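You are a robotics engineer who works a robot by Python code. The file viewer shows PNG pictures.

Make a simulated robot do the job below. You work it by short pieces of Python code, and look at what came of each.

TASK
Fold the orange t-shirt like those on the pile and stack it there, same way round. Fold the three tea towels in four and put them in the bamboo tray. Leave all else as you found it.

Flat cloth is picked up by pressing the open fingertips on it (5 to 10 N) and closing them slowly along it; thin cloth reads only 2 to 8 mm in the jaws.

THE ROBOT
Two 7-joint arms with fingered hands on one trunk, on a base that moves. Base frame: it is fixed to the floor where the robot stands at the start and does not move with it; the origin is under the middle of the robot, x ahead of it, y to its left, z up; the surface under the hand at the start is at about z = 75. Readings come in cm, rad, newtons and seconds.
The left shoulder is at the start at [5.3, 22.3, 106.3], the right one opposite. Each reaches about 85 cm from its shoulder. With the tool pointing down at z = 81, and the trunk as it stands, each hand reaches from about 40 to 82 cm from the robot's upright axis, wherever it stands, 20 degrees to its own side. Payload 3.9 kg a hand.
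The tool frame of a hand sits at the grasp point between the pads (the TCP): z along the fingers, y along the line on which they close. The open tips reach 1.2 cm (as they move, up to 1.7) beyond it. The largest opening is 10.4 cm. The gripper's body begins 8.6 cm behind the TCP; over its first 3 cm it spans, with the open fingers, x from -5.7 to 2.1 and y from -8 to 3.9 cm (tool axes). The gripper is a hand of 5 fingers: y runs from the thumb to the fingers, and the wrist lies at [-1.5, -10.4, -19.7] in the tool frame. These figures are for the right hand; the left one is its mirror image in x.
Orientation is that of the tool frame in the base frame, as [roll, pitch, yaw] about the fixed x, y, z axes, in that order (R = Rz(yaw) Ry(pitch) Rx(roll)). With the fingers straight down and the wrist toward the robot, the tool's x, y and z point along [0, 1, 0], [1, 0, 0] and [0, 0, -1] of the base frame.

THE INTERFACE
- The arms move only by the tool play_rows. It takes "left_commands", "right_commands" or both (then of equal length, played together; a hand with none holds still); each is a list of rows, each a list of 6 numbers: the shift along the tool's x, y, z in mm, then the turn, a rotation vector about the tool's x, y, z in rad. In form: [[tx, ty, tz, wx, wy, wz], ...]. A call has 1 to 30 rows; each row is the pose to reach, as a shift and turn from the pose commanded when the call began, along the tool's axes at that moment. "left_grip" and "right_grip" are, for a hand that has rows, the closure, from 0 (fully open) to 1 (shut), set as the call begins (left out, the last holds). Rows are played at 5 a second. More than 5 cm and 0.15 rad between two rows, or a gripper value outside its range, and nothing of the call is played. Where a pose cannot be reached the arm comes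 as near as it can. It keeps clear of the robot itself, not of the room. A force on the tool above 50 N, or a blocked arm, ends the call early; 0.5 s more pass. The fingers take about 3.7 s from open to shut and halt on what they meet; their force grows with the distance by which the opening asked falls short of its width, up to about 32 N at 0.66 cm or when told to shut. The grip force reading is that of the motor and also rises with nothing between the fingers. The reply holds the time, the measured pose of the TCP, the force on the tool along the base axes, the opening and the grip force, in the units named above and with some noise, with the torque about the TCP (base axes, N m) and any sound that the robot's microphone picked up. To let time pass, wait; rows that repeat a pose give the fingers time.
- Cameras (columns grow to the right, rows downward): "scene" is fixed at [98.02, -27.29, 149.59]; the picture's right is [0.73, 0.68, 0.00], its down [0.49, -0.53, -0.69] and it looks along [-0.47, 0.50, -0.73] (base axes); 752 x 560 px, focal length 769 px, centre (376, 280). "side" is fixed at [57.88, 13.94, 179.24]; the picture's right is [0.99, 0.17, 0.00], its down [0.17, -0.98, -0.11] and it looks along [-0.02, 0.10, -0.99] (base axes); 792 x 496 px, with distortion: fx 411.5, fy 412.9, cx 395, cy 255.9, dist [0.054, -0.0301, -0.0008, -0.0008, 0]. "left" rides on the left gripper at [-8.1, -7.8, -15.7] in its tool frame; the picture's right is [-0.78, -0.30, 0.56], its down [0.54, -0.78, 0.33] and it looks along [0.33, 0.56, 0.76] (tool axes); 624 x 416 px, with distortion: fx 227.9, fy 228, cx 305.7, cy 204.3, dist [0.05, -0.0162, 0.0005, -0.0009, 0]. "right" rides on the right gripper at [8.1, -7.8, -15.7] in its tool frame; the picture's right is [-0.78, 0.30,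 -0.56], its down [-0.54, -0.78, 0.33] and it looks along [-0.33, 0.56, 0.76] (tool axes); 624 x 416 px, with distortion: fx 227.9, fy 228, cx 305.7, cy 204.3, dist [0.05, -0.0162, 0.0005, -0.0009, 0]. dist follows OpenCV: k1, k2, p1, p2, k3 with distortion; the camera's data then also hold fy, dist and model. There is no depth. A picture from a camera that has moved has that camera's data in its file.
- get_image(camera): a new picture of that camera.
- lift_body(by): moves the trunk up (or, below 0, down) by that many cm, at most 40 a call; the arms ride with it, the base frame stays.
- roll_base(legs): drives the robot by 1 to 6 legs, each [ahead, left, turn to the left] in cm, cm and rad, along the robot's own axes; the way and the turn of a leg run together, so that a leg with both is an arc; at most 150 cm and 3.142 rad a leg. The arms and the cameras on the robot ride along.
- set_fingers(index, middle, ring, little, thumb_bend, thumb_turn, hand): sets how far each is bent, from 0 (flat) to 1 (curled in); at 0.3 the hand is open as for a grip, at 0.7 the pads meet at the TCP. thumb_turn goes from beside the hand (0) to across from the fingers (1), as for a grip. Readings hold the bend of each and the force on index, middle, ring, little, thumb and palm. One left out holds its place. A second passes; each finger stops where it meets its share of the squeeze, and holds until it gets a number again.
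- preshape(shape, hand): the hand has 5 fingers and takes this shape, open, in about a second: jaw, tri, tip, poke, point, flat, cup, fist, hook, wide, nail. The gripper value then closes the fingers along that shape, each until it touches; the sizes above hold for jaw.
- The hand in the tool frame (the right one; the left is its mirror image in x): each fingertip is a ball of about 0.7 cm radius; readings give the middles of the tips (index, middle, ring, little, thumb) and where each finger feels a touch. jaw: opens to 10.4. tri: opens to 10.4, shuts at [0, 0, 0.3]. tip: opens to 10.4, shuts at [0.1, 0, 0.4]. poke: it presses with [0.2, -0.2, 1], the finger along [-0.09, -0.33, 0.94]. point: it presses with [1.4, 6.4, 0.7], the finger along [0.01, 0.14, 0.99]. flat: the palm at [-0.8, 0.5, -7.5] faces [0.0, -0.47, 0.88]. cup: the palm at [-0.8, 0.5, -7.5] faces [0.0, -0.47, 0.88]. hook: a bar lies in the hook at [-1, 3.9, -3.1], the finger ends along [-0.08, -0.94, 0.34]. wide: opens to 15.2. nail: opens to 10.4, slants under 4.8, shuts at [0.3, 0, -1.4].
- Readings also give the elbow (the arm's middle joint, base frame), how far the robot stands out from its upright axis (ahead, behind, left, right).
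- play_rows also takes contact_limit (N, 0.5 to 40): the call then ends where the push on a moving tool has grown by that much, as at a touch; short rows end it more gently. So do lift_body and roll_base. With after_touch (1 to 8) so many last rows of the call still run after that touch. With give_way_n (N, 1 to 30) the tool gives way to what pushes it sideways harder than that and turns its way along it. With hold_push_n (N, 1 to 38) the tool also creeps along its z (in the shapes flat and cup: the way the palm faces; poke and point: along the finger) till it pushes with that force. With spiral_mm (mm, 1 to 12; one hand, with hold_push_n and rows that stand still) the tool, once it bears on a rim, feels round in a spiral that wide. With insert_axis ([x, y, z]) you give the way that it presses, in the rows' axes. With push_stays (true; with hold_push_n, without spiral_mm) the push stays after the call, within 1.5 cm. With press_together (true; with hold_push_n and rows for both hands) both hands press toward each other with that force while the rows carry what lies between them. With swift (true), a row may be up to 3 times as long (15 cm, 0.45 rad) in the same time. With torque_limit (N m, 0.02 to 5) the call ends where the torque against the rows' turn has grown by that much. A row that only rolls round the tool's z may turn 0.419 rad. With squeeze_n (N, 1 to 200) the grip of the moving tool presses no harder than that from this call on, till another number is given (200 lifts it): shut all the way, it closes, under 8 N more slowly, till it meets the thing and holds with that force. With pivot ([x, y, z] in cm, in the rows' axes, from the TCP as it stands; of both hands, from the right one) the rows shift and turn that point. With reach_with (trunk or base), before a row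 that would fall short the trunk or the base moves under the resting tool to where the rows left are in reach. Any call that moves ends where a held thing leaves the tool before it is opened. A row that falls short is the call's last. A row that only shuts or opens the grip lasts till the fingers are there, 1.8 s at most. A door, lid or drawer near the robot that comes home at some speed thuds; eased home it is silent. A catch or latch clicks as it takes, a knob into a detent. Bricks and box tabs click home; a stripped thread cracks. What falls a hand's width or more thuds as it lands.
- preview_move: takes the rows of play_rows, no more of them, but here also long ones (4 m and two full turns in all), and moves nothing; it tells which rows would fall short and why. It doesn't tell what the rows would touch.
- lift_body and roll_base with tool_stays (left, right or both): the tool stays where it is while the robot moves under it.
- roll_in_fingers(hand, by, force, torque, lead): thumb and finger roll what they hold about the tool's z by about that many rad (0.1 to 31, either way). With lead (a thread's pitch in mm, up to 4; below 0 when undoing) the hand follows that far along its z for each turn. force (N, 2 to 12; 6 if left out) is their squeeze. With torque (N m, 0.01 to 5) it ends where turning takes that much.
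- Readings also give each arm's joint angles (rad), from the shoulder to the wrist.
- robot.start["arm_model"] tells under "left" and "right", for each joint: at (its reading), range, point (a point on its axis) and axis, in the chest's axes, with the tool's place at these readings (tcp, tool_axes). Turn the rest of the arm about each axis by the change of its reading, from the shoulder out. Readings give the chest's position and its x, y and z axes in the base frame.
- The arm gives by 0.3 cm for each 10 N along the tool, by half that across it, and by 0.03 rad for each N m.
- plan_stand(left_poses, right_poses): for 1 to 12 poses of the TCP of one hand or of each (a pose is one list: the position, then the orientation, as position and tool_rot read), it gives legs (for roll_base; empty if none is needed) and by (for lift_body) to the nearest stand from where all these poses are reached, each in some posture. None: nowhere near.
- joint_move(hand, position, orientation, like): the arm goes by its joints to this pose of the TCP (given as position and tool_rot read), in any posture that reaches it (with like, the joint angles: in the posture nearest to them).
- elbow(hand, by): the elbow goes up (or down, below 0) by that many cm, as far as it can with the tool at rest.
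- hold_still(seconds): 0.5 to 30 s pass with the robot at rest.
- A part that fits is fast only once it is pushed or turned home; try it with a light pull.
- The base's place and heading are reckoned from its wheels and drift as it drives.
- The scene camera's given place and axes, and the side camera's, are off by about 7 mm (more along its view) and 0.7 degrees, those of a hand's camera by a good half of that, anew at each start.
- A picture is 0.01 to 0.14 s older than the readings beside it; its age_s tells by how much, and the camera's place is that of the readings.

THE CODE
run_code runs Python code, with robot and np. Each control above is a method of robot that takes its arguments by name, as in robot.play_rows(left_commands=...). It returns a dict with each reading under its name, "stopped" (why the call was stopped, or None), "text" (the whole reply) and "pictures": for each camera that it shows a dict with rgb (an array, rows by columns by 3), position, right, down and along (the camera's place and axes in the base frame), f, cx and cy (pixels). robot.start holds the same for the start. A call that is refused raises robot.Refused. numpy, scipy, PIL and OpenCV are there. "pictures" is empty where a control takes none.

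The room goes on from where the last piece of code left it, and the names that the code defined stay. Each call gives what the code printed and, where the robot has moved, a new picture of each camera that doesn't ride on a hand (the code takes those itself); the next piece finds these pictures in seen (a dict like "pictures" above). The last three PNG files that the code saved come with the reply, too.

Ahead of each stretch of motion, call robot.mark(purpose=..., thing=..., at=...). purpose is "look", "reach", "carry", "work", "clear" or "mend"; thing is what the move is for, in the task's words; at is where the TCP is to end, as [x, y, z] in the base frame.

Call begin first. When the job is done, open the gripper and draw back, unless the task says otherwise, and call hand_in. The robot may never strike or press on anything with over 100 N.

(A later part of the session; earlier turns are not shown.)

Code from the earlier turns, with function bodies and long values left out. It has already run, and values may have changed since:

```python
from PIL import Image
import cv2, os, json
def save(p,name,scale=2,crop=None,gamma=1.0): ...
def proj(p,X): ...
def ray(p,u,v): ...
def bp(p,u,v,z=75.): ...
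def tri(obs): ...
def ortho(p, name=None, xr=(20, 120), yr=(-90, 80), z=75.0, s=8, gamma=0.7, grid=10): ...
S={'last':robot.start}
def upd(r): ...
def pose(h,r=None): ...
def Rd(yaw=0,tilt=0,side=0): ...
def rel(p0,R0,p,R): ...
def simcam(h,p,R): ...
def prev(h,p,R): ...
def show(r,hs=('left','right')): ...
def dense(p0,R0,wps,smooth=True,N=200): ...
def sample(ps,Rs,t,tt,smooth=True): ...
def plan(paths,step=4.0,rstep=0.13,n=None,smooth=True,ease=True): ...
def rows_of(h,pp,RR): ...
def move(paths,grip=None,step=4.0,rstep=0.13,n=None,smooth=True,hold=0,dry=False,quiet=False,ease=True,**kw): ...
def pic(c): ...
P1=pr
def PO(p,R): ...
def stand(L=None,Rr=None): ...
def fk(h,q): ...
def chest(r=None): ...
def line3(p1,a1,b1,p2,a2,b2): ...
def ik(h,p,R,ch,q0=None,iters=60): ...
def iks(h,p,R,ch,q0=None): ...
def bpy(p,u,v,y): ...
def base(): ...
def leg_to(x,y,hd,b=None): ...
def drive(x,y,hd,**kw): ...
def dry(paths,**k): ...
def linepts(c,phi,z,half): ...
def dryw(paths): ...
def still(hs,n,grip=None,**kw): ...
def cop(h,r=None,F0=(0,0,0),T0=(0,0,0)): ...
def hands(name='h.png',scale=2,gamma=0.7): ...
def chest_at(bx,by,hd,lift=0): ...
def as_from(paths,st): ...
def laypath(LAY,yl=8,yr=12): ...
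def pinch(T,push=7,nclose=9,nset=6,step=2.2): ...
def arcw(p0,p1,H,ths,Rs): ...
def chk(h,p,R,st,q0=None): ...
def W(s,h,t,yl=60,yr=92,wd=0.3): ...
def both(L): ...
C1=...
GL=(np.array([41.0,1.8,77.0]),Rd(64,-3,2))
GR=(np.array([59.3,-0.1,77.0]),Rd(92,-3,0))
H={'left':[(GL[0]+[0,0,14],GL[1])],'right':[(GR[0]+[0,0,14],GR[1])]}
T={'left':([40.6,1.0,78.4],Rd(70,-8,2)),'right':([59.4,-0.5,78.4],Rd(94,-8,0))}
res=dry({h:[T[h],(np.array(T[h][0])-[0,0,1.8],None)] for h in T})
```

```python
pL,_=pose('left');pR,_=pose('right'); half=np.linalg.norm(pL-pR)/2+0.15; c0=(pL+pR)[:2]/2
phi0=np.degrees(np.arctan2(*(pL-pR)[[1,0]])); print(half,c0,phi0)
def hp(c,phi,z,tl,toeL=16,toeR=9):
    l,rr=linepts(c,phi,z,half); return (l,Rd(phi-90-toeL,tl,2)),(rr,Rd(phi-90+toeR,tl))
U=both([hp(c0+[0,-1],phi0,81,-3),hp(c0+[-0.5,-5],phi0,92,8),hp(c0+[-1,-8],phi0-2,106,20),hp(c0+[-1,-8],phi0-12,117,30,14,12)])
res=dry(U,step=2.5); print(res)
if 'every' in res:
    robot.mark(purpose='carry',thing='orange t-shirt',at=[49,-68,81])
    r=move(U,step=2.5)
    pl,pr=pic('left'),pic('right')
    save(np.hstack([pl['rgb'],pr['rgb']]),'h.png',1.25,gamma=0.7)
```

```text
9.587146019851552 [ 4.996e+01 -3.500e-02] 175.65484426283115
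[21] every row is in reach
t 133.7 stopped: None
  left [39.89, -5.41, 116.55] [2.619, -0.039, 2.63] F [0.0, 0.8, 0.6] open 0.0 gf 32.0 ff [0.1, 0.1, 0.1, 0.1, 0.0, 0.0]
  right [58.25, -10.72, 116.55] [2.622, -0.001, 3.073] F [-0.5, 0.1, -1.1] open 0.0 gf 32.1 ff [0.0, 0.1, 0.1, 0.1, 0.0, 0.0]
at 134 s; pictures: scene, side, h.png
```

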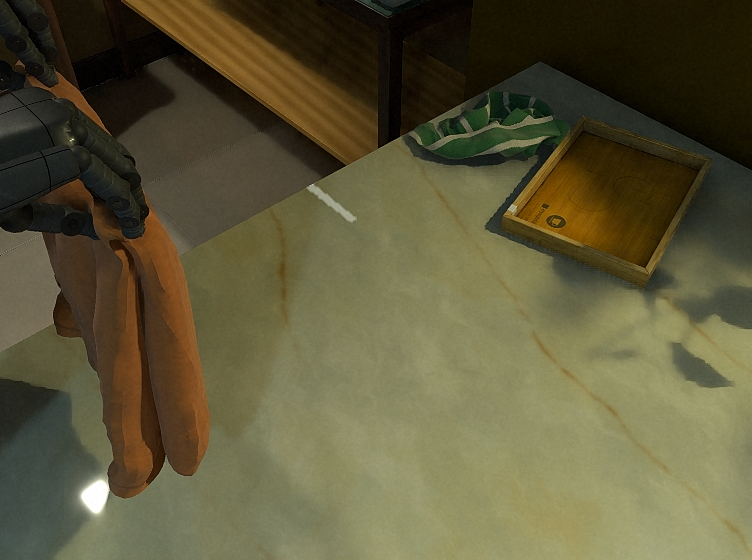

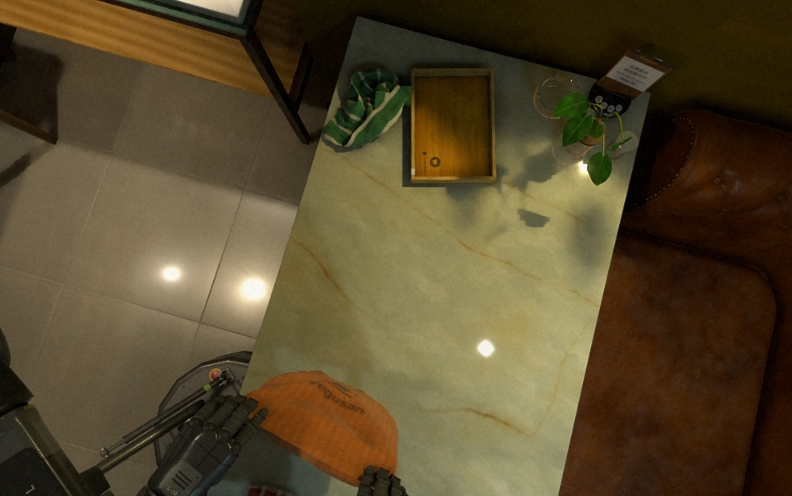

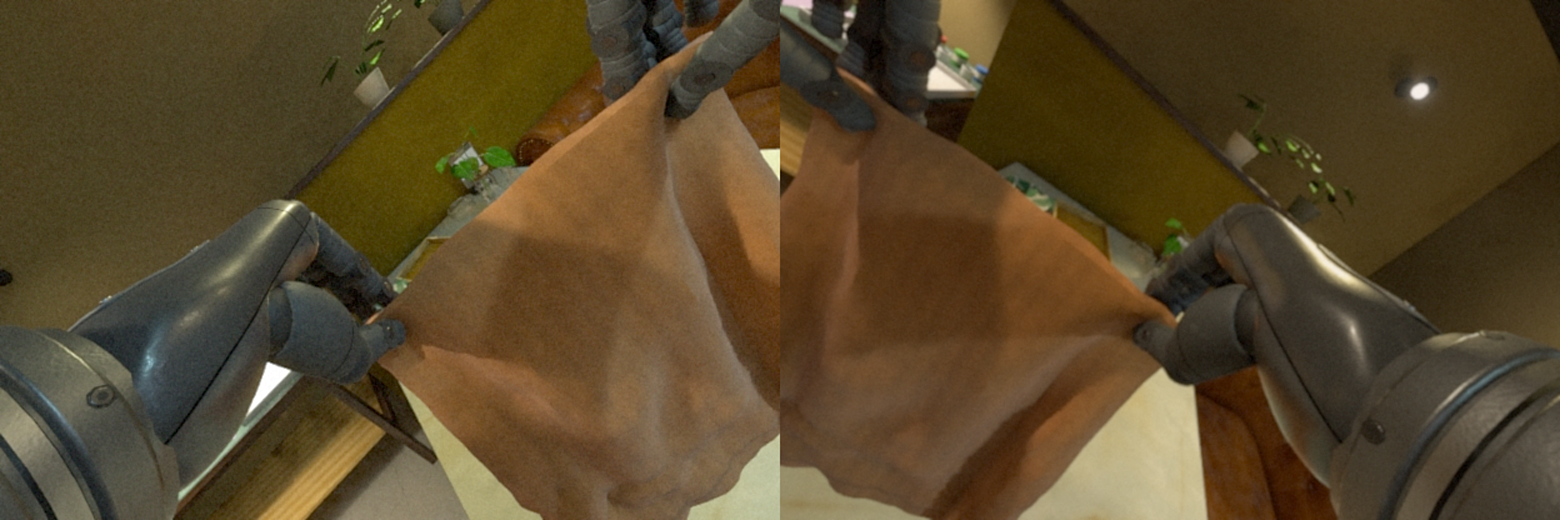

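```python
r=drive(5,-53,-3)
U=both([hp([70,-58.5],87,118,22,12,12)])
res=dry(U,step=2.5); print(res)
if 'every' in res:
    r=move(U,step=2.5,rstep=0.09)
    pl,pr=pic('left'),pic('right')
    save(np.hstack([pl['rgb'],pr['rgb']]),'h.png',1.25,gamma=0.7)
    k=dict(xr=(40,100),yr=(-90,-30),s=10,grid=5,z=78.7)
    Image.fromarray(np.hstack([ortho(pl,**k),ortho(pr,**k)])).save('o2.png')
```

```text
t 139.6 stopped: None
  left [55.49, -54.35, 116.52] [2.619, -0.038, 1.771] F [0.5, 0.6, 0.2] open 0.0 gf 31.6 ff [0.0, 0.0, 0.0, 0.0, 0.0, 0.0]
  right [63.43, -71.71, 116.55] [2.621, 0.0, 2.213] F [-0.5, 0.5, -1.1] open 0.0 gf 32.1 ff [0.0, 0.1, 0.1, 0.0, 0.1, 0.1]
  base [4.85, -52.47, -0.068] chest [4.13, -52.7, 114.15]
[8] every row is in reach
t 142.7 stopped: None
  left [70.51, -48.92, 118.04] [2.756, -0.029, 1.324] F [0.3, -0.3, 0.0] open 0.0 gf 32.3 ff [0.0, 0.0, 0.0, 0.0, 0.0, 0.0]
  right [69.49, -68.14, 117.97] [2.754, 0.003, 1.726] F [0.6, 0.8, -0.8] open 0.0 gf 31.9 ff [0.0, 0.1, 0.0, 0.0, 0.1, 0.1]
at 143 s; pictures: scene, side, h.png, o2.png
```

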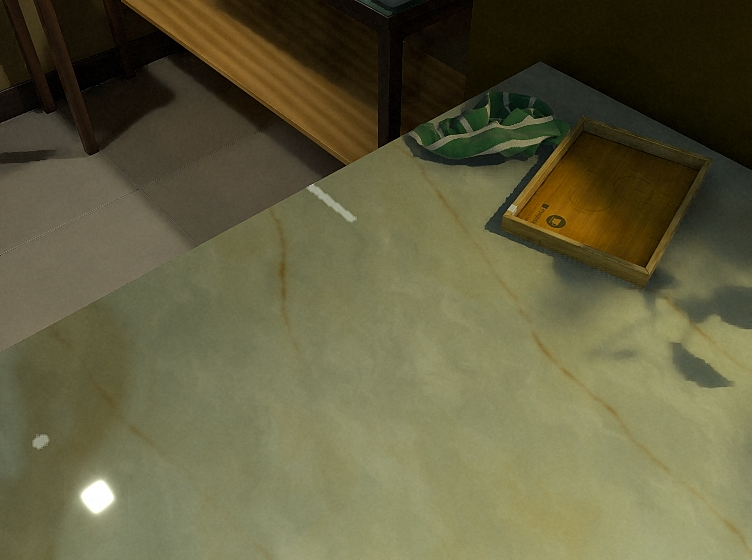

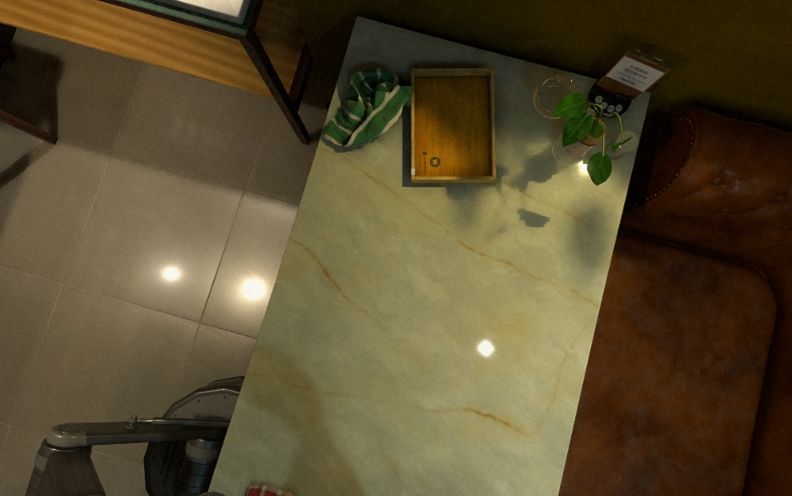

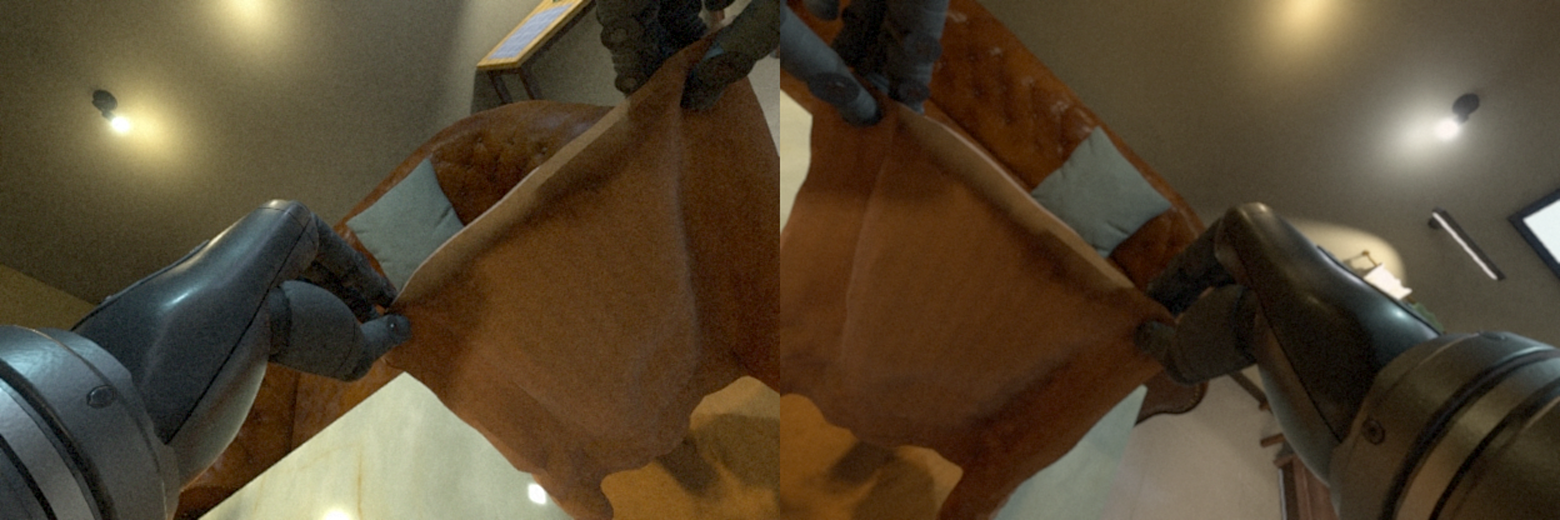

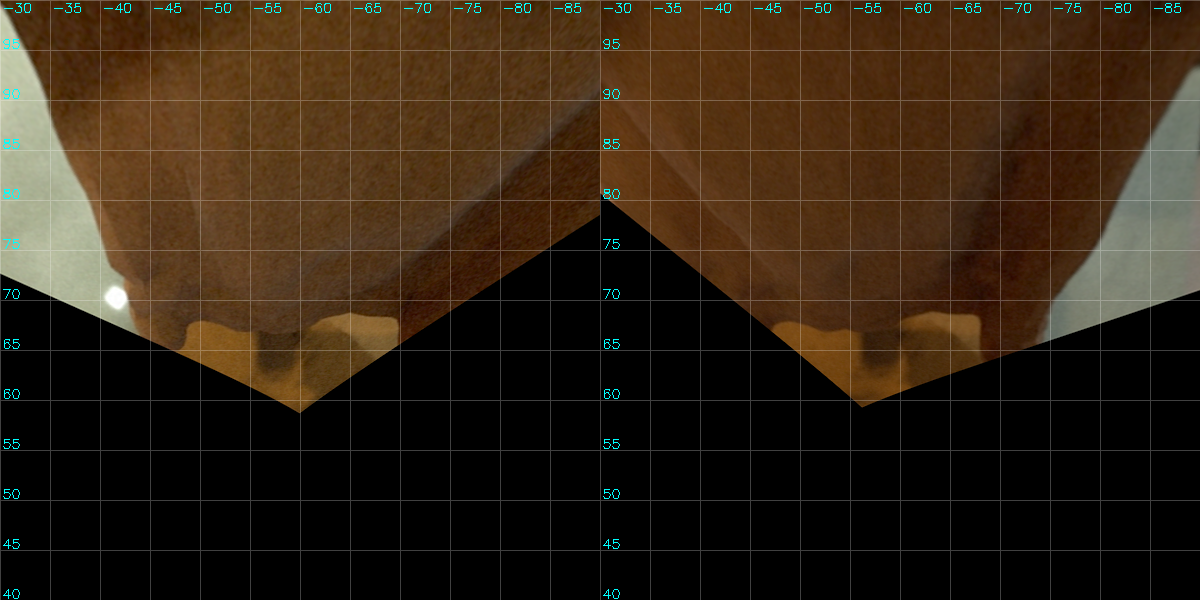

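```python
for n_,uv in dict(NL=(120,225),FL=(49,52),FR=(215,69),NR=(266,188),k1=(92,48),k2=(180,58),cup=(173,121)).items(): print(n_,bp(P1,*uv,78.7).round(1))
def yc(x): return -56.8-(x-47.4)*0.048
U0=both([hp([84.3,yc(84)],87,117.5,26,12,12)])
U1=both([hp([x,yc(x)],87,z,t,12,12) for x,z,t in [(82.8,111.3,28),(79.5,107,30),(72,99.8,33),(60,89,35),(52.5,83.5,35),(49,81.6,35)]])
res=dry({h:U0[h]+U1[h] for h in U0},step=2.5); print(res)
if 'every' in res:
    r=move(U0,step=2.0)
    if not r['stopped']: r=move(U1,step=2.4)
    pl,pr=pic('left'),pic('right')
    save(np.hstack([pl['rgb'],pr['rgb']]),'h.png',1.25,gamma=0.6)
    k=dict(xr=(40,100),yr=(-85,-30),s=10,grid=5,z=80)
    Image.fromarray(np.hstack([ortho(pl,**k),ortho(pr,**k)])).save('o2.png')
```

```text
NL [ 48.7 -43.7  78.7]
FL [ 78.5 -45.4  78.7]
FR [ 77.3 -72.2  78.7]
NR [ 46.7 -69.5  78.7]
k1 [ 80.  -51.1  78.7]
k2 [ 79.5 -65.4  78.7]
cup [ 65.  -57.8  78.7]
[38] every row is in reach
t 146.8 stopped: None
  left [84.8, -49.05, 117.57] [2.689, -0.033, 1.323] F [0.4, -0.1, -0.3] open 0.0 gf 32.1 ff [0.0, 0.0, 0.0, 0.1, 0.0, 0.0]
  right [83.75, -68.08, 117.52] [2.691, -0.005, 1.727] F [0.3, 0.7, -0.8] open 0.0 gf 32.3 ff [0.1, 0.0, 0.0, 0.0, 0.0, 0.0]
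t 152.6 stopped: None
  left [49.28, -47.22, 81.6] [2.536, -0.033, 1.328] F [1.5, -0.3, 1.3] open 0.0 gf 32.4 ff [0.0, 0.0, 0.0, 0.0, 0.0, 0.0]
  right [48.29, -66.63, 81.67] [2.534, 0.003, 1.729] F [1.6, 1.6, 0.2] open 0.0 gf 32.0 ff [0.0, 0.0, 0.0, 0.0, 0.0, 0.1]
at 153 s; pictures: scene, side, h.png, o2.png
```

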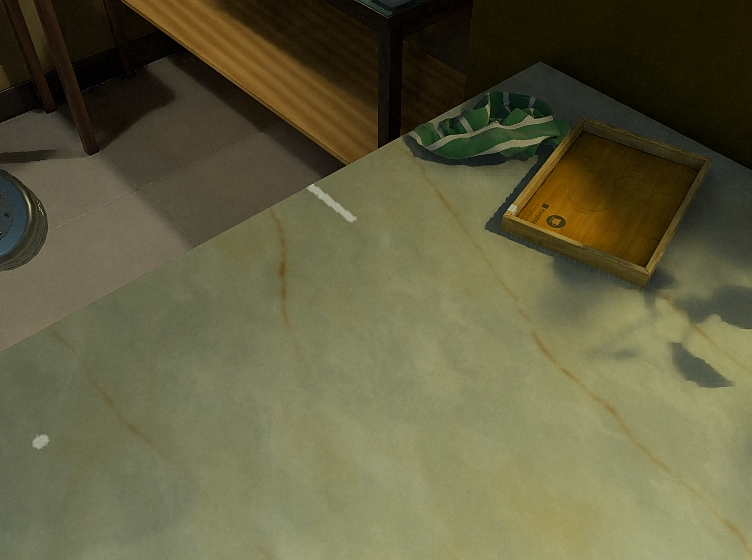

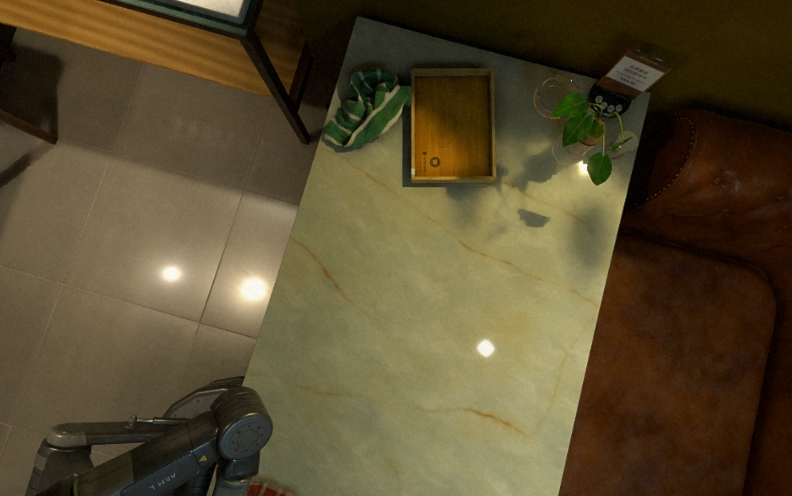

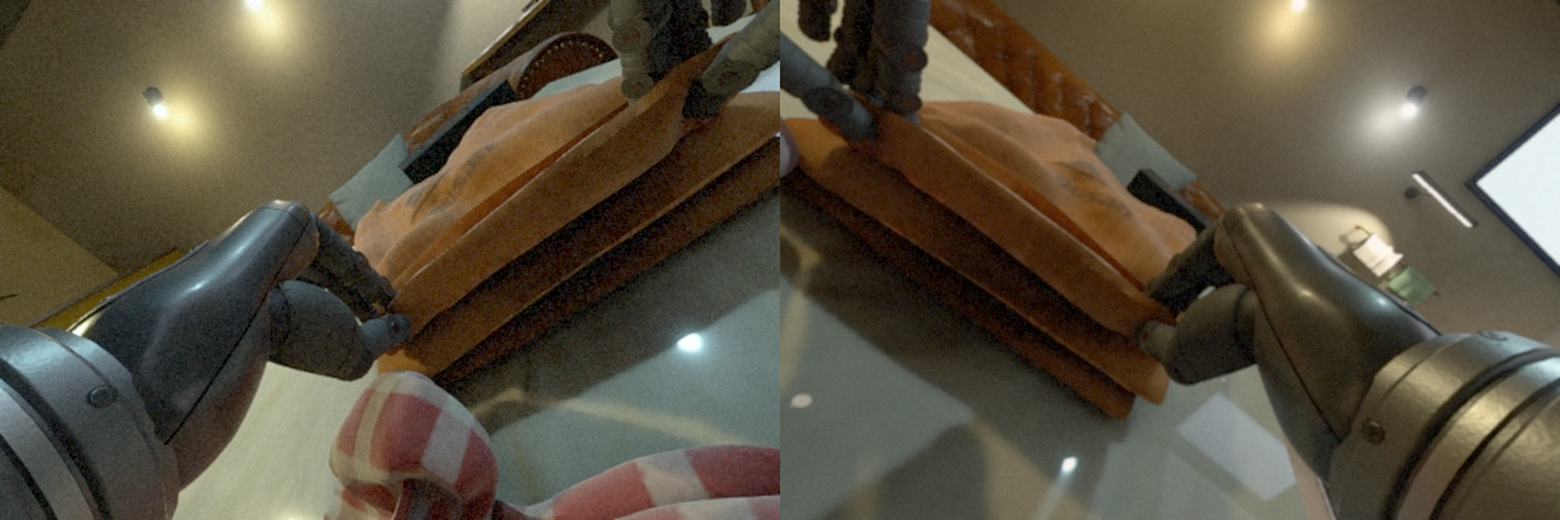

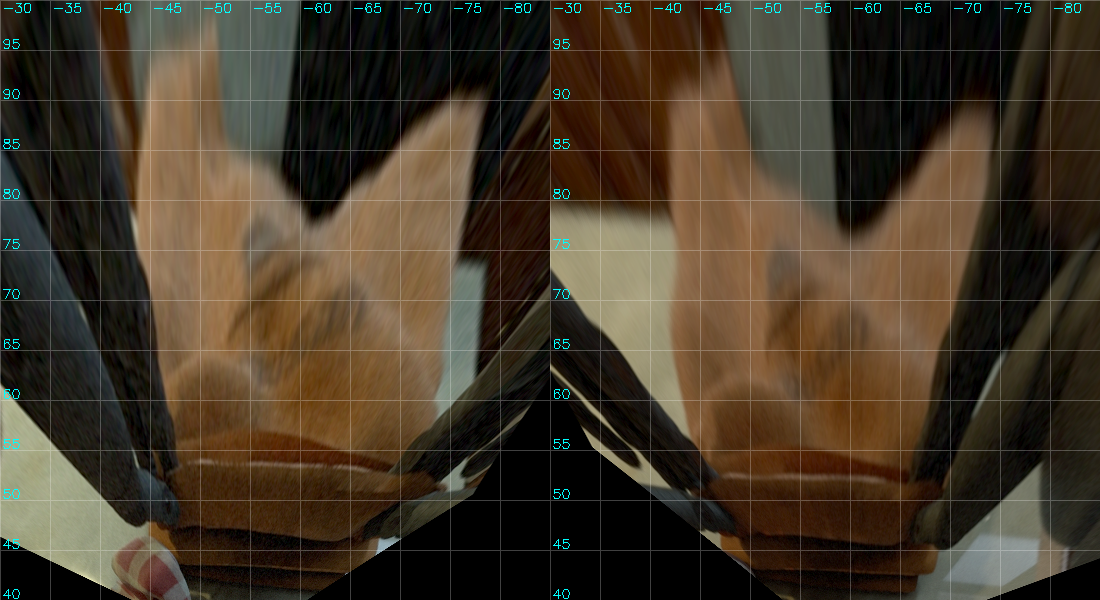

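```python
pL,RLc=pose('left');pR,RRc=pose('right'); print(pL,pR)
C1={'left':[(pL+[-4,0,2.2],RLc),(pL+[-7,2,9],Rd(-14,22)),([42,-40,101],Rd(-10,-3))],'right':[(pR+[-4,0,2.2],RRc),(pR+[-7,-2,9],Rd(8,22)),([42,-74,101],Rd(5,-3))]}
res=dry(C1,step=3); print(res)
if 'every' in res:
    robot.mark(purpose='clear',thing='orange t-shirt',at=[42,-74,101])
    r=still(['left','right'],5,grip=0.62)
    r=move(C1,step=3)
    pl,pr=pic('left'),pic('right'); PA=(pl,pr)
    save(np.hstack([pl['rgb'],pr['rgb']]),'h.png',1.25,gamma=0.6)
    k=dict(xr=(30,95),yr=(-85,-30),s=11,grid=5,z=80.5,gamma=0.6)
    Image.fromarray(np.hstack([ortho(pl,**k),ortho(pr,**k)])).save('o2.png')
```

```text
[ 49.28 -47.22  81.6 ] [ 48.29 -66.63  81.67]
[11] left hand would fall short: row 4, 5, 6, 7, 8, 9, 10, 11 (row 4: joint 4 at its end (1 is at the shoulder); short by 0.3 cm and 0.0 rad; another posture of the arm reaches the last pose; with reach_with the robot looks for a place from which the rows are in reach) | right hand would fall short: row 4, 5, 6, 7, 8, 9, 10, 11 (row 4: joint 4 at its end (1 is at the shoulder); short by 1.1 cm and 0.035 rad; another posture of the arm reaches the last pose; with reach_with the robot looks for a place from which the rows are in reach)
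at 156 s; pictures: scene, side
```

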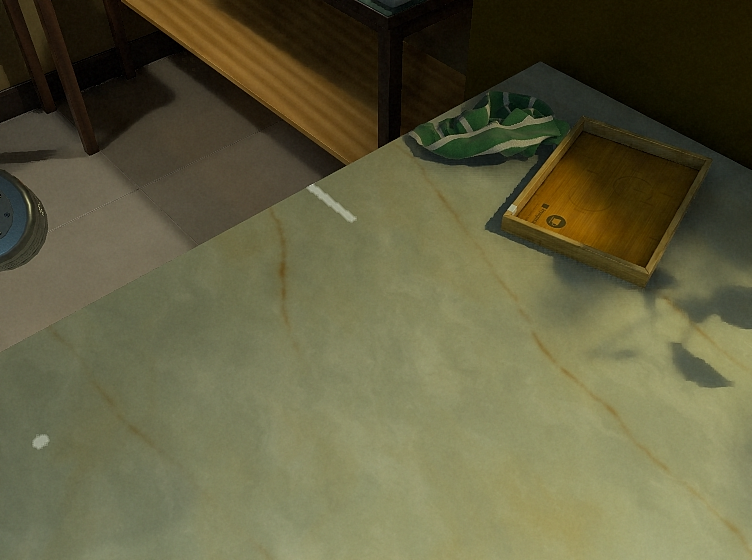

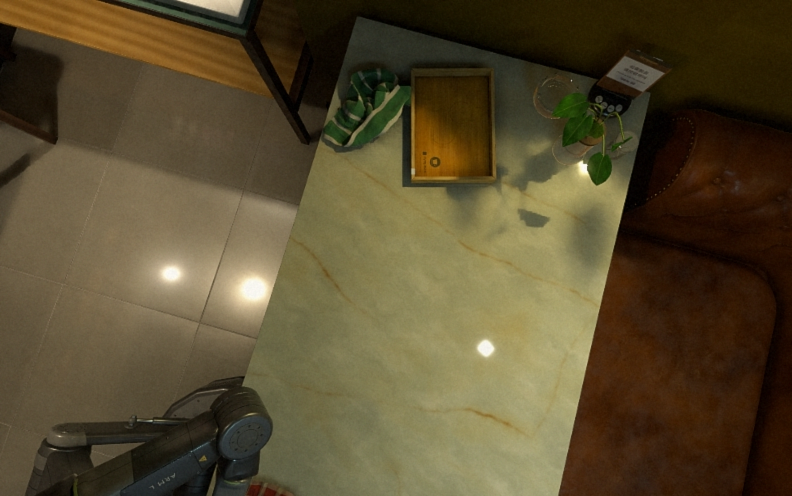

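```python
res=''
for xe in [47,50,53]:
    C1={'left':[(pL+[-3.5,0,2.0],Rd(-15,32,2)),(pL+[-2.5,1,8],Rd(-14,18)),([xe,-42,100],Rd(-10,-6))],'right':[(pR+[-3.5,0,2.0],Rd(9,32)),(pR+[-1.5,-1,8],Rd(8,18)),([xe,-72,100],Rd(5,-6))]}
    res=dry(C1,step=3); print(xe,res[:200])
    if 'every' in res: break
if 'every' in res:
    robot.mark(purpose='clear',thing='orange t-shirt',at=[xe,-72,100])
    r=still(['left','right'],5,grip=0.62)
    r=move(C1,step=3)
    pl,pr=pic('left'),pic('right'); PA=(pl,pr)
    save(np.hstack([pl['rgb'],pr['rgb']]),'h.png',1.25,gamma=0.6)
    k=dict(xr=(30,95),yr=(-85,-30),s=11,grid=5,z=80.5,gamma=0.6)
    Image.fromarray(np.hstack([ortho(pl,**k),ortho(pr,**k)])).save('o2.png')
```

```text
47 [9] every row is in reach
t 158.5 stopped: None
  left [49.59, -47.28, 81.48] [2.529, -0.027, 1.328] F [0.8, 1.6, 0.7] open 4.1 gf 0.0 ff [0.1, 0.0, 0.1, 0.1, 0.0, 0.1]
  right [48.59, -66.65, 81.5] [2.538, 0.003, 1.729] F [0.0, -0.1, -0.1] open 4.07 gf 0.0 ff [0.0, 0.0, 0.0, 0.1, 0.0, 0.1]
t 160.7 stopped: None
  left [47.02, -42.04, 100.04] [-3.035, -0.005, 1.398] F [0.5, -0.4, 0.2] open 4.1 gf 0.1 ff [0.1, 0.0, 0.1, 0.0, 0.0, 0.1]
  right [46.86, -72.1, 100.04] [-3.04, 0.002, 1.66] F [0.5, 0.0, -0.3] open 4.07 gf 0.0 ff [0.0, 0.1, 0.1, 0.0, 0.1, 0.0]
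at 161 s; pictures: scene, side, h.png, o2.png
```

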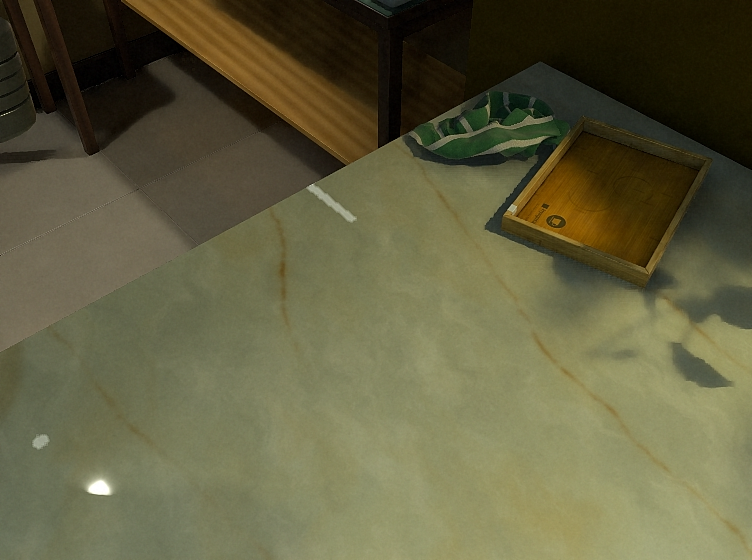

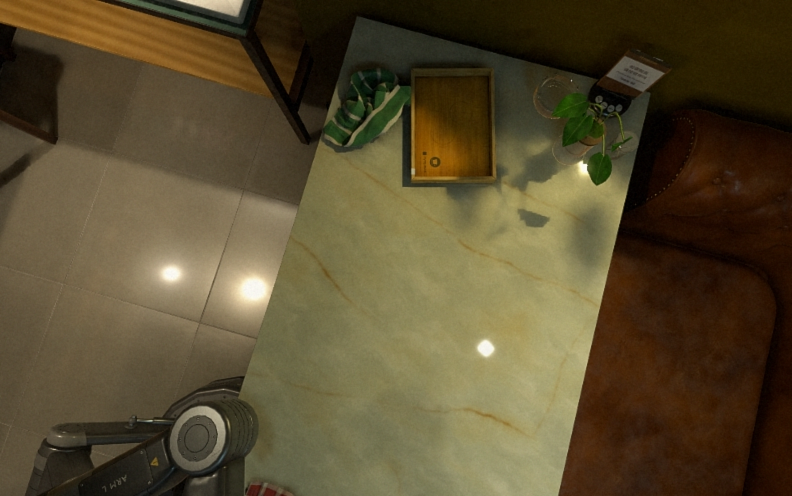

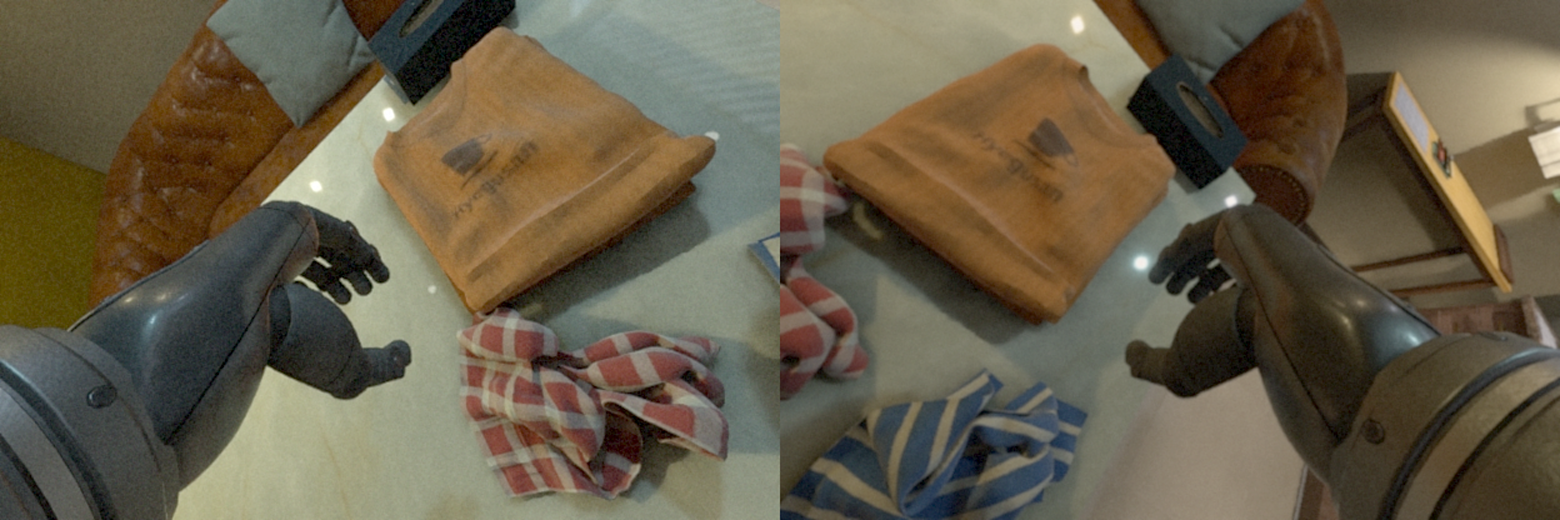

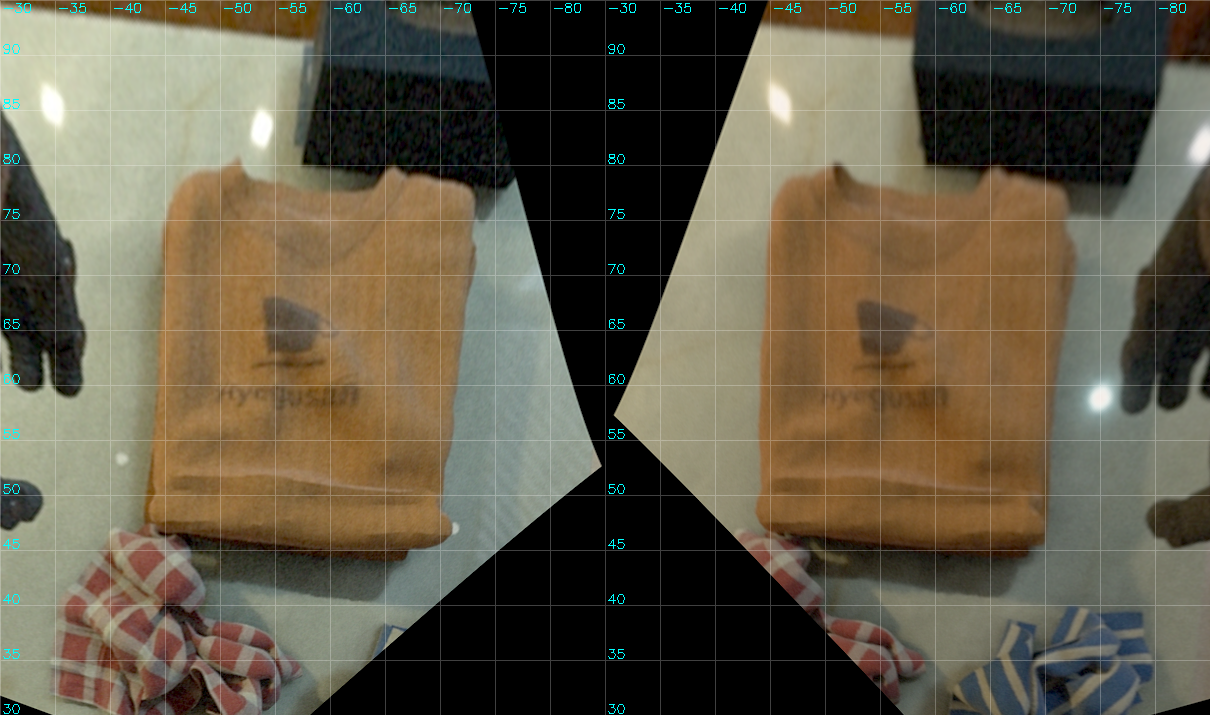

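```python
def stereo(pa,pb,xr,yr,zs,s=6,win=9):
    best=None;cs=[]
    def g(p,z):
        im=ortho(p,xr=xr,yr=yr,z=z,s=s,grid=0,gamma=0.6).astype(np.float32); v=im.sum(2)>0
        im=cv2.GaussianBlur(im,(0,0),1.0); return im-cv2.GaussianBlur(im,(0,0),win/2),v
    for z in zs:
        a,va=g(pa,z);b,vb=g(pb,z)
        f=lambda m: cv2.GaussianBlur(m.sum(2),(0,0),win/1.5)
        c=f(a*b)/np.sqrt(f(a*a)*f(b*b)+1e-3); c[~(va&vb)]=-1; cs.append(c)
    cs=np.array(cs); return np.array(zs)[cs.argmax(0)],cs.max(0)
Zm,Cm=stereo(PA[0],PA[1],(44,82),(-74,-42),np.arange(77,87,0.25))
np.set_printoptions(linewidth=200)
print(np.where(Cm>0.5,Zm,0)[9::18,9::18].round(1))
save(PA[0],'a.png',5,crop=(350,230,600,416),gamma=0.6)
save(PA[1],'b.png',4,crop=(0,280,270,416),gamma=0.55)
```

```text
[[ 0.  79.5 81.  80.5  0.  78.8 78.8 80.8 80.5 80.2  0. ]
 [80.5 80.8 81.8 81.2 81.5 80.  79.2 81.2 81.8 82.5  0. ]
 [80.  80.5 82.8 82.5 83.2 81.2 80.8 81.8 82.8 83.   0. ]
 [80.2  0.  81.8 83.5 83.5 83.  81.2 86.2 84.8 82.2 81.5]
 [ 0.   0.  81.5 81.8 83.2 81.5 81.2  0.  83.2 82.  81.2]
 [ 0.   0.  81.2 82.5 83.  82.2 81.8 82.2 83.  81.  81. ]
 [ 0.   0.  81.  82.8 83.  83.  82.2 82.5 82.5 81.5 81.2]
 [ 0.   0.  80.8 81.5 82.5 82.8 83.5 83.  82.5 81.8 82.5]
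 [ 0.  80.8 81.  81.2 81.2 83.  83.5 83.5 82.8 81.5 82.5]
 [78.8 79.8 80.8 81.  80.8 80.8 81.5 83.  80.5 80.8  0. ]
 [78.5 81.  83.8 82.2 82.8 82.2 81.8 82.2  0.  80.2 79.8]
 [ 0.  78.8 81.  81.5 81.8 81.8 82.2 82.8 77.5  0.   0. ]
 [ 0.  79.8 83.5 81.  78.2 86.8 84.5 77.  77.  81.5 82.8]]
at 161 s; pictures: a.png, b.png
```

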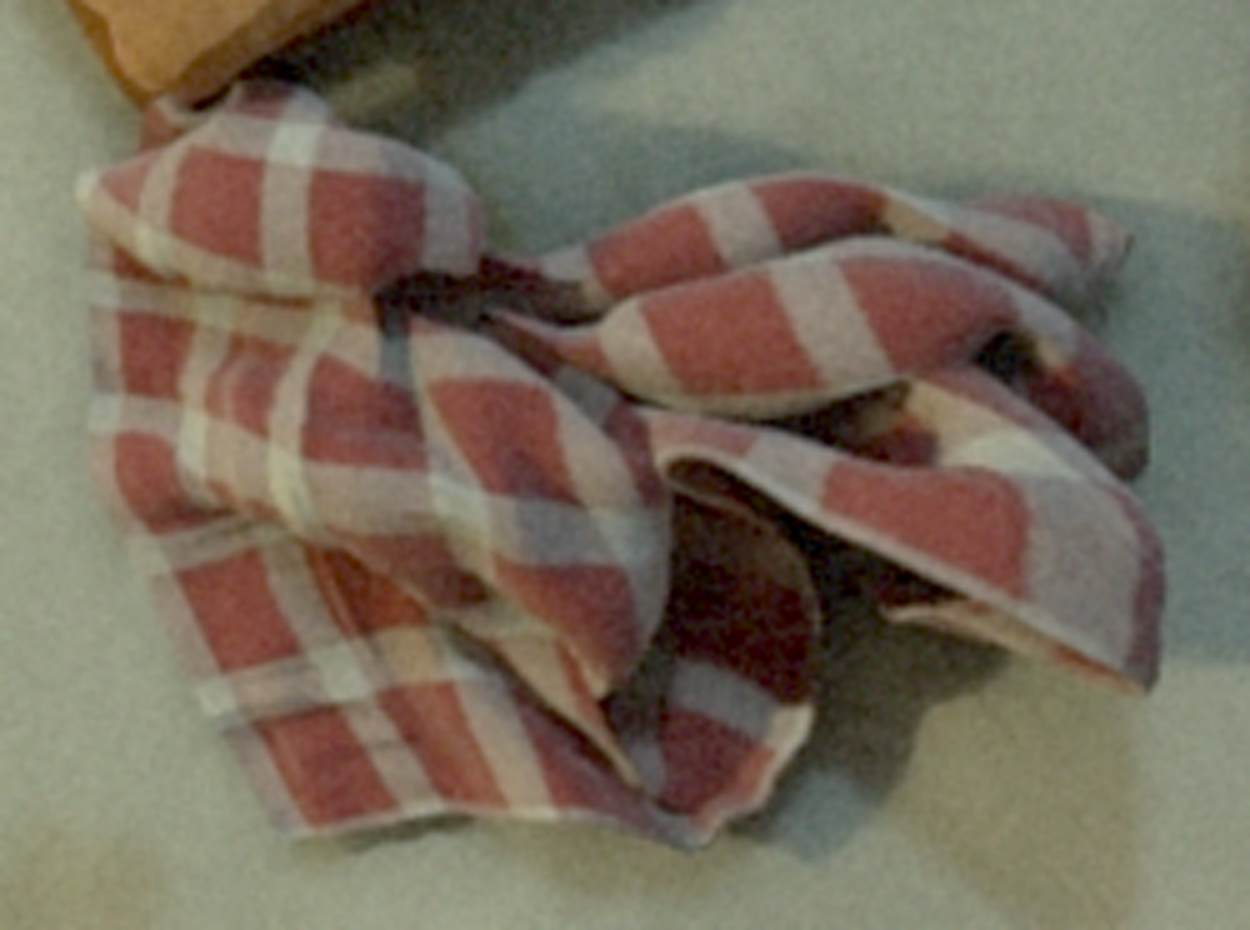

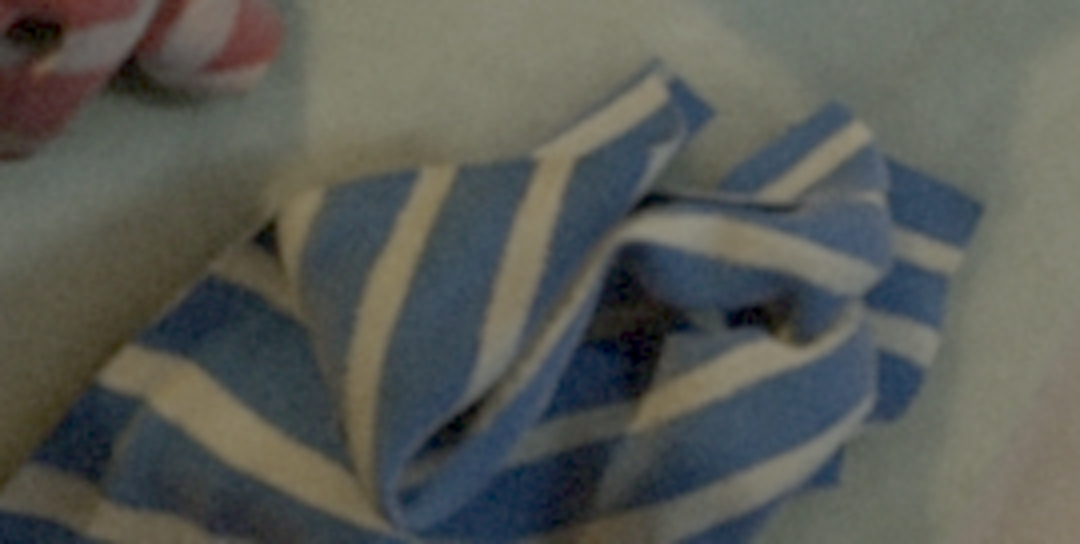

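```python
save(P1,'a.png',6,crop=(45,215,255,395),gamma=0.6)
save(P1,'b.png',7,crop=(250,195,345,320),gamma=0.6)
```

```text
at 161 s; pictures: a.png, b.png
```

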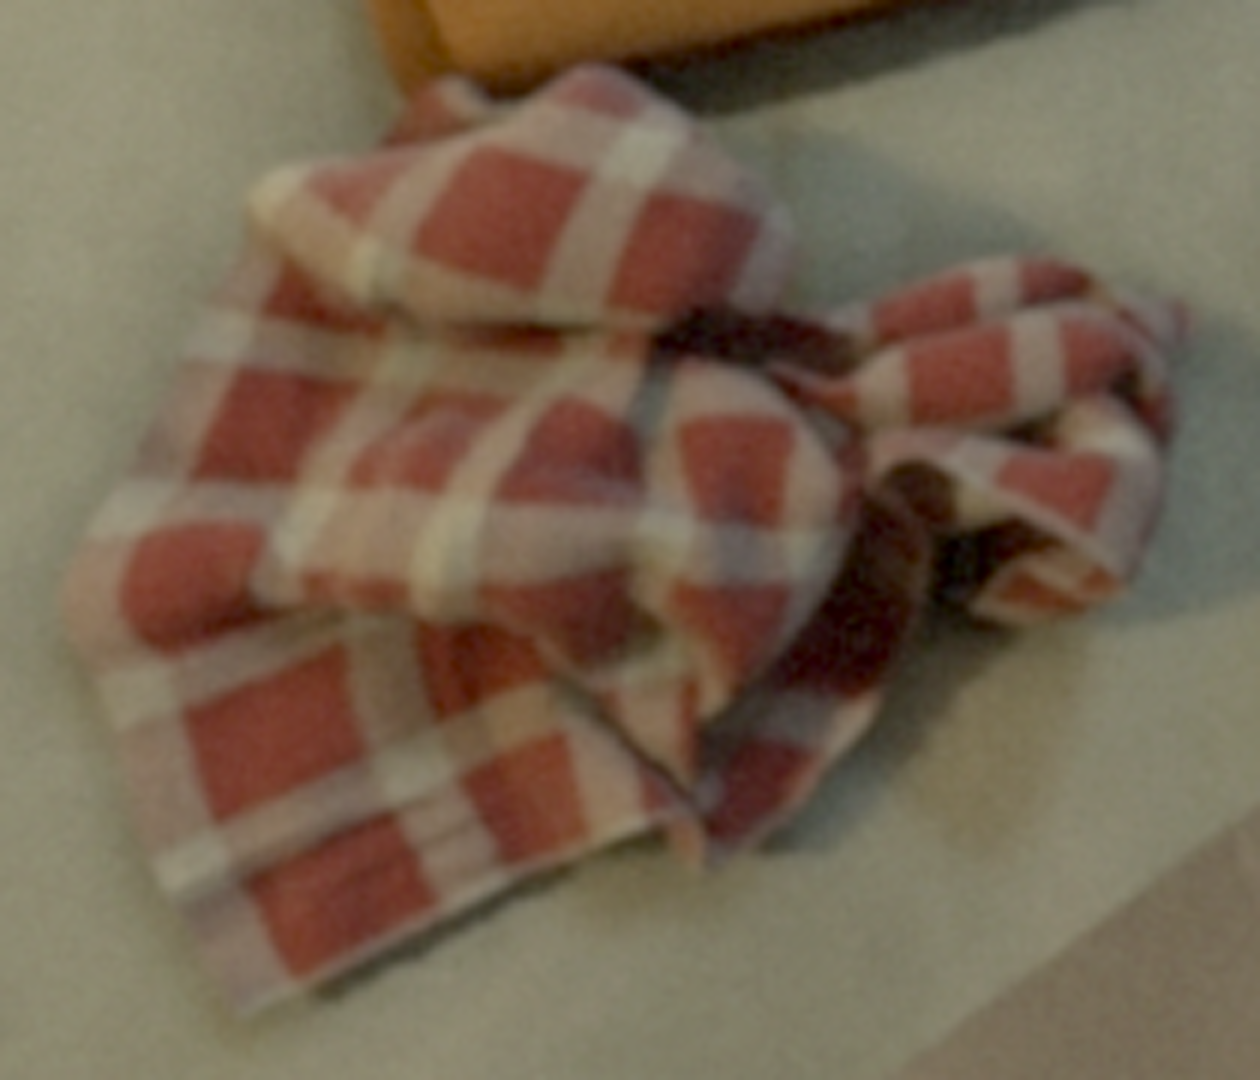

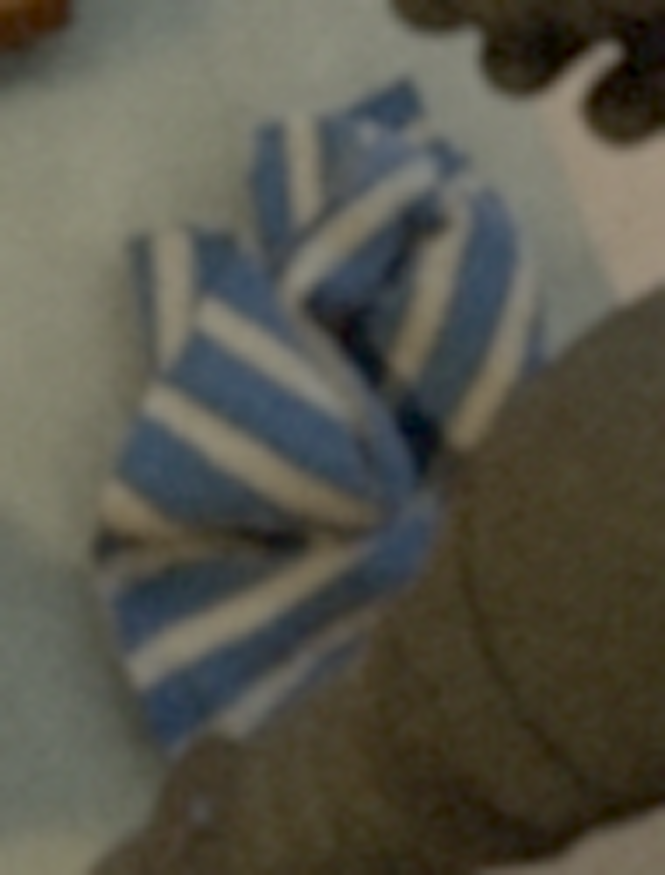

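```python
def T2(a,b,n=''):
    X,e=tri([a,b]); print(n,X.round(1),e); return X
A_=T2((P1,85,383.3),(PA[0],408,397),'A')
T2((P1,162,359),(PA[0],490,398.5),'e1')
T2((P1,191,331),(PA[0],512,372),'e2')
T2((P1,193,291),(PA[0],485,321),'e3')
T2((P1,232.5,311.7),(PA[0],579,368),'E')
T2((P1,206.7,316.2),(PA[0],528,353),'B')
T2((P1,243,266),(PA[0],576,277),'tipR')
print(bp(P1,85,383.3),bp(PA[0],408,397),bp(P1,206.7,316.2),bp(PA[0],528,353))
print('blue',bp(PA[1],164,295).round(1),bp(PA[1],209,305).round(1),bp(PA[1],246,332).round(1),bp(P1,269,229).round(1),bp(P1,286,212).round(1),bp(P1,308,206).round(1))
print(S['last']['robot x, y, heading'])
```

```text
A [ 31.9 -34.6  80.2] [array([0.2, 0.2]), array([-0.3, -0.2])]
e1 [ 28.  -41.8  76.7] [array([3.3, 1.5]), array([-5.4, -3.6])]
e2 [ 29.4 -45.9  78.5] [array([2. , 1.1]), array([-3.9, -2.3])]
e3 [ 34.8 -47.7  82.2] [array([1.5, 1.1]), array([-3. , -1.7])]
E [ 29.3 -50.8  84.2] [array([2.3, 1. ]), array([-6.2, -2.8])]
B [ 29.9 -48.6  78. ] [array([1.4, 0.8]), array([-3. , -1.6])]
tipR [ 33.7 -57.6  78.2] [array([2.9, 1.3]), array([-8.1, -1.9])]
[ 31.25928769 -33.80650542  75.        ] [ 30.74823123 -32.57693224  75.        ] [ 29.6679046  -49.01290141  75.        ] [ 28.93112752 -48.72639521  75.        ]
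blue [ 38.4 -67.1  75. ] [ 40.  -73.4  75. ] [ 39.2 -81.1  75. ] [ 38.3 -67.5  75. ] [ 40.2 -73.9  75. ] [ 39.1 -81.2  75. ]
[4.85, -52.47, -0.068]
at 161 s; pictures: none, as the robot has not moved
```

```python
RA=Rd(-45,-1,4)
GA=np.array([33.2,-35.3,77.2])
for lf in [7,14]: print(chk('left',GA,RA,(4.85,-52.5,-3.9,lf)),chk('left',GA+[0,0,7],RA,(4.85,-52.5,-3.9,lf)))
H={'left':[([39,-37,89],Rd(-35,-3,2)),(GA+[0,0,6],RA)]}
res=dry({'left':H['left']+[(GA-[0,0,1],RA),(GA+[3,3,6],RA),([50,-25,100],Rd(-30,10)),([60,-25,125],Rd(-20,30))]}); print(res)
if 'every' in res:
    robot.mark(purpose='reach',thing='red tea towel',at=[float(v) for v in GA])
    r=move(H,grip={'left':0.68})
    pl=pic('left'); PB=pl
    save(pl,'a.png',2,gamma=0.6)
    ortho(pl,'o1.png',xr=(22,52),yr=(-60,-25),s=22,grid=5,z=75.3,gamma=0.6)
```

```text
l e1.8 m0.02(j4) el[ 13.  -1. 100.] l e13.1 m0.02(j4) el[ 14.   0. 104.]
l e0.0 m0.23(j4) el[ 10.  -3. 103.] l e0.0 m0.05(j4) el[ 12.  -1. 106.]
[31] left hand would fall short: row 6, 7, 8, 9, 10, 11, 12, 13, 14 (row 6: joint 4 at its end (1 is at the shoulder); short by 0.5 cm and 0.017 rad; another posture of the arm reaches the last pose; with reach_with the robot looks for a place from which the rows are in reach)
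at 161 s; pictures: scene, side
```

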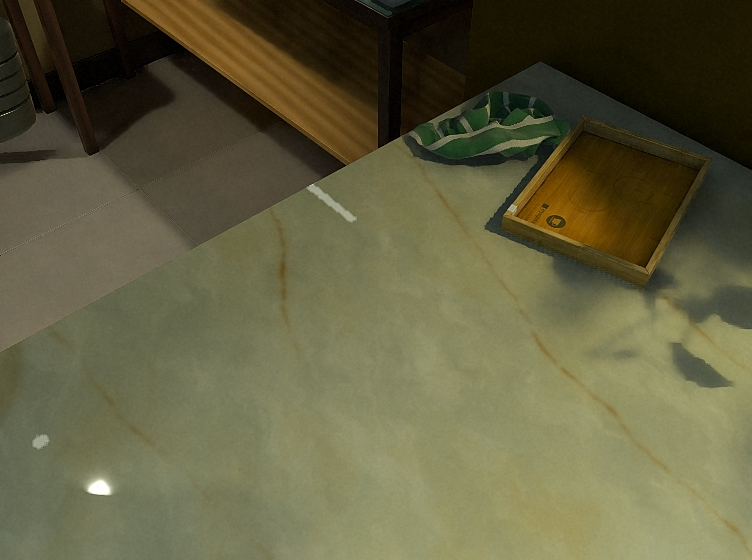

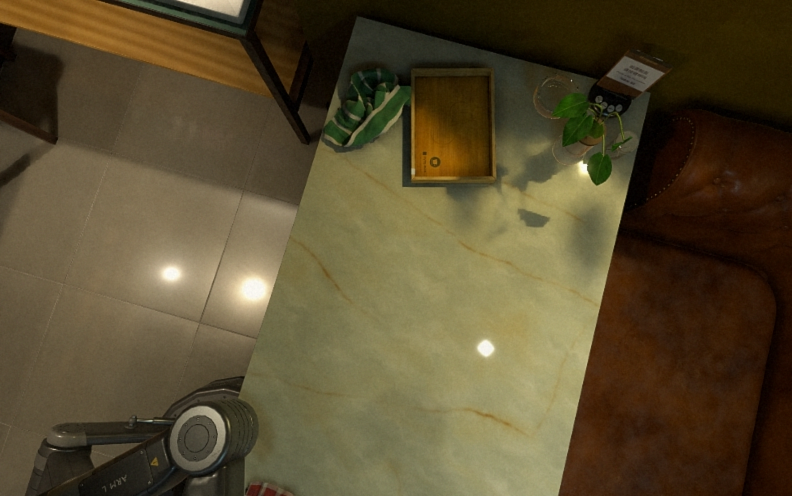

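```python
robot.mark(purpose='reach',thing='red tea towel',at=[float(v) for v in GA])
r=drive(-5,-8,-5)
RA=Rd(-45,-1,0)
H={'right':[(GA+[0,0,7],RA)]}
res=dry({'right':H['right']+[(GA-[0,0,1],RA),(GA+[3,3,6],RA),([45,-20,100],Rd(-30,10)),([50,-5,130],Rd(0,30))]}); print(res)
if 'every' in res:
    r=move(H,grip={'right':0.68})
    pr=pic('right'); PB=pr
    save(pr,'a.png',1.5,gamma=0.6)
    ortho(pr,'o1.png',xr=(22,52),yr=(-55,-20),s=22,grid=5,z=75.3,gamma=0.6)
```

```text
t 163.9 stopped: None
  left [37.58, 1.66, 100.02] [-3.037, -0.007, 1.374] F [0.4, -0.3, 0.0] open 4.1 gf 0.1 ff [0.1, 0.1, 0.1, 0.0, 0.1, 0.0]
  right [36.78, -28.31, 100.05] [-3.042, 0.002, 1.637] F [0.3, 0.0, -0.2] open 4.07 gf 0.0 ff [0.0, 0.0, 0.0, 0.1, 0.0, 0.1]
  base [-4.84, -8.19, -0.09] chest [-5.64, -7.99, 114.11]
[39] every row is in reach
t 166.8 stopped: None
  right [33.15, -35.32, 84.27] [-3.122, 0.003, 0.789] F [0.2, 0.0, -0.2] open 3.25 gf 0.1 ff [0.0, 0.0, 0.0, 0.0, 0.1, 0.0]
at 167 s; pictures: scene, side, a.png, o1.png
```

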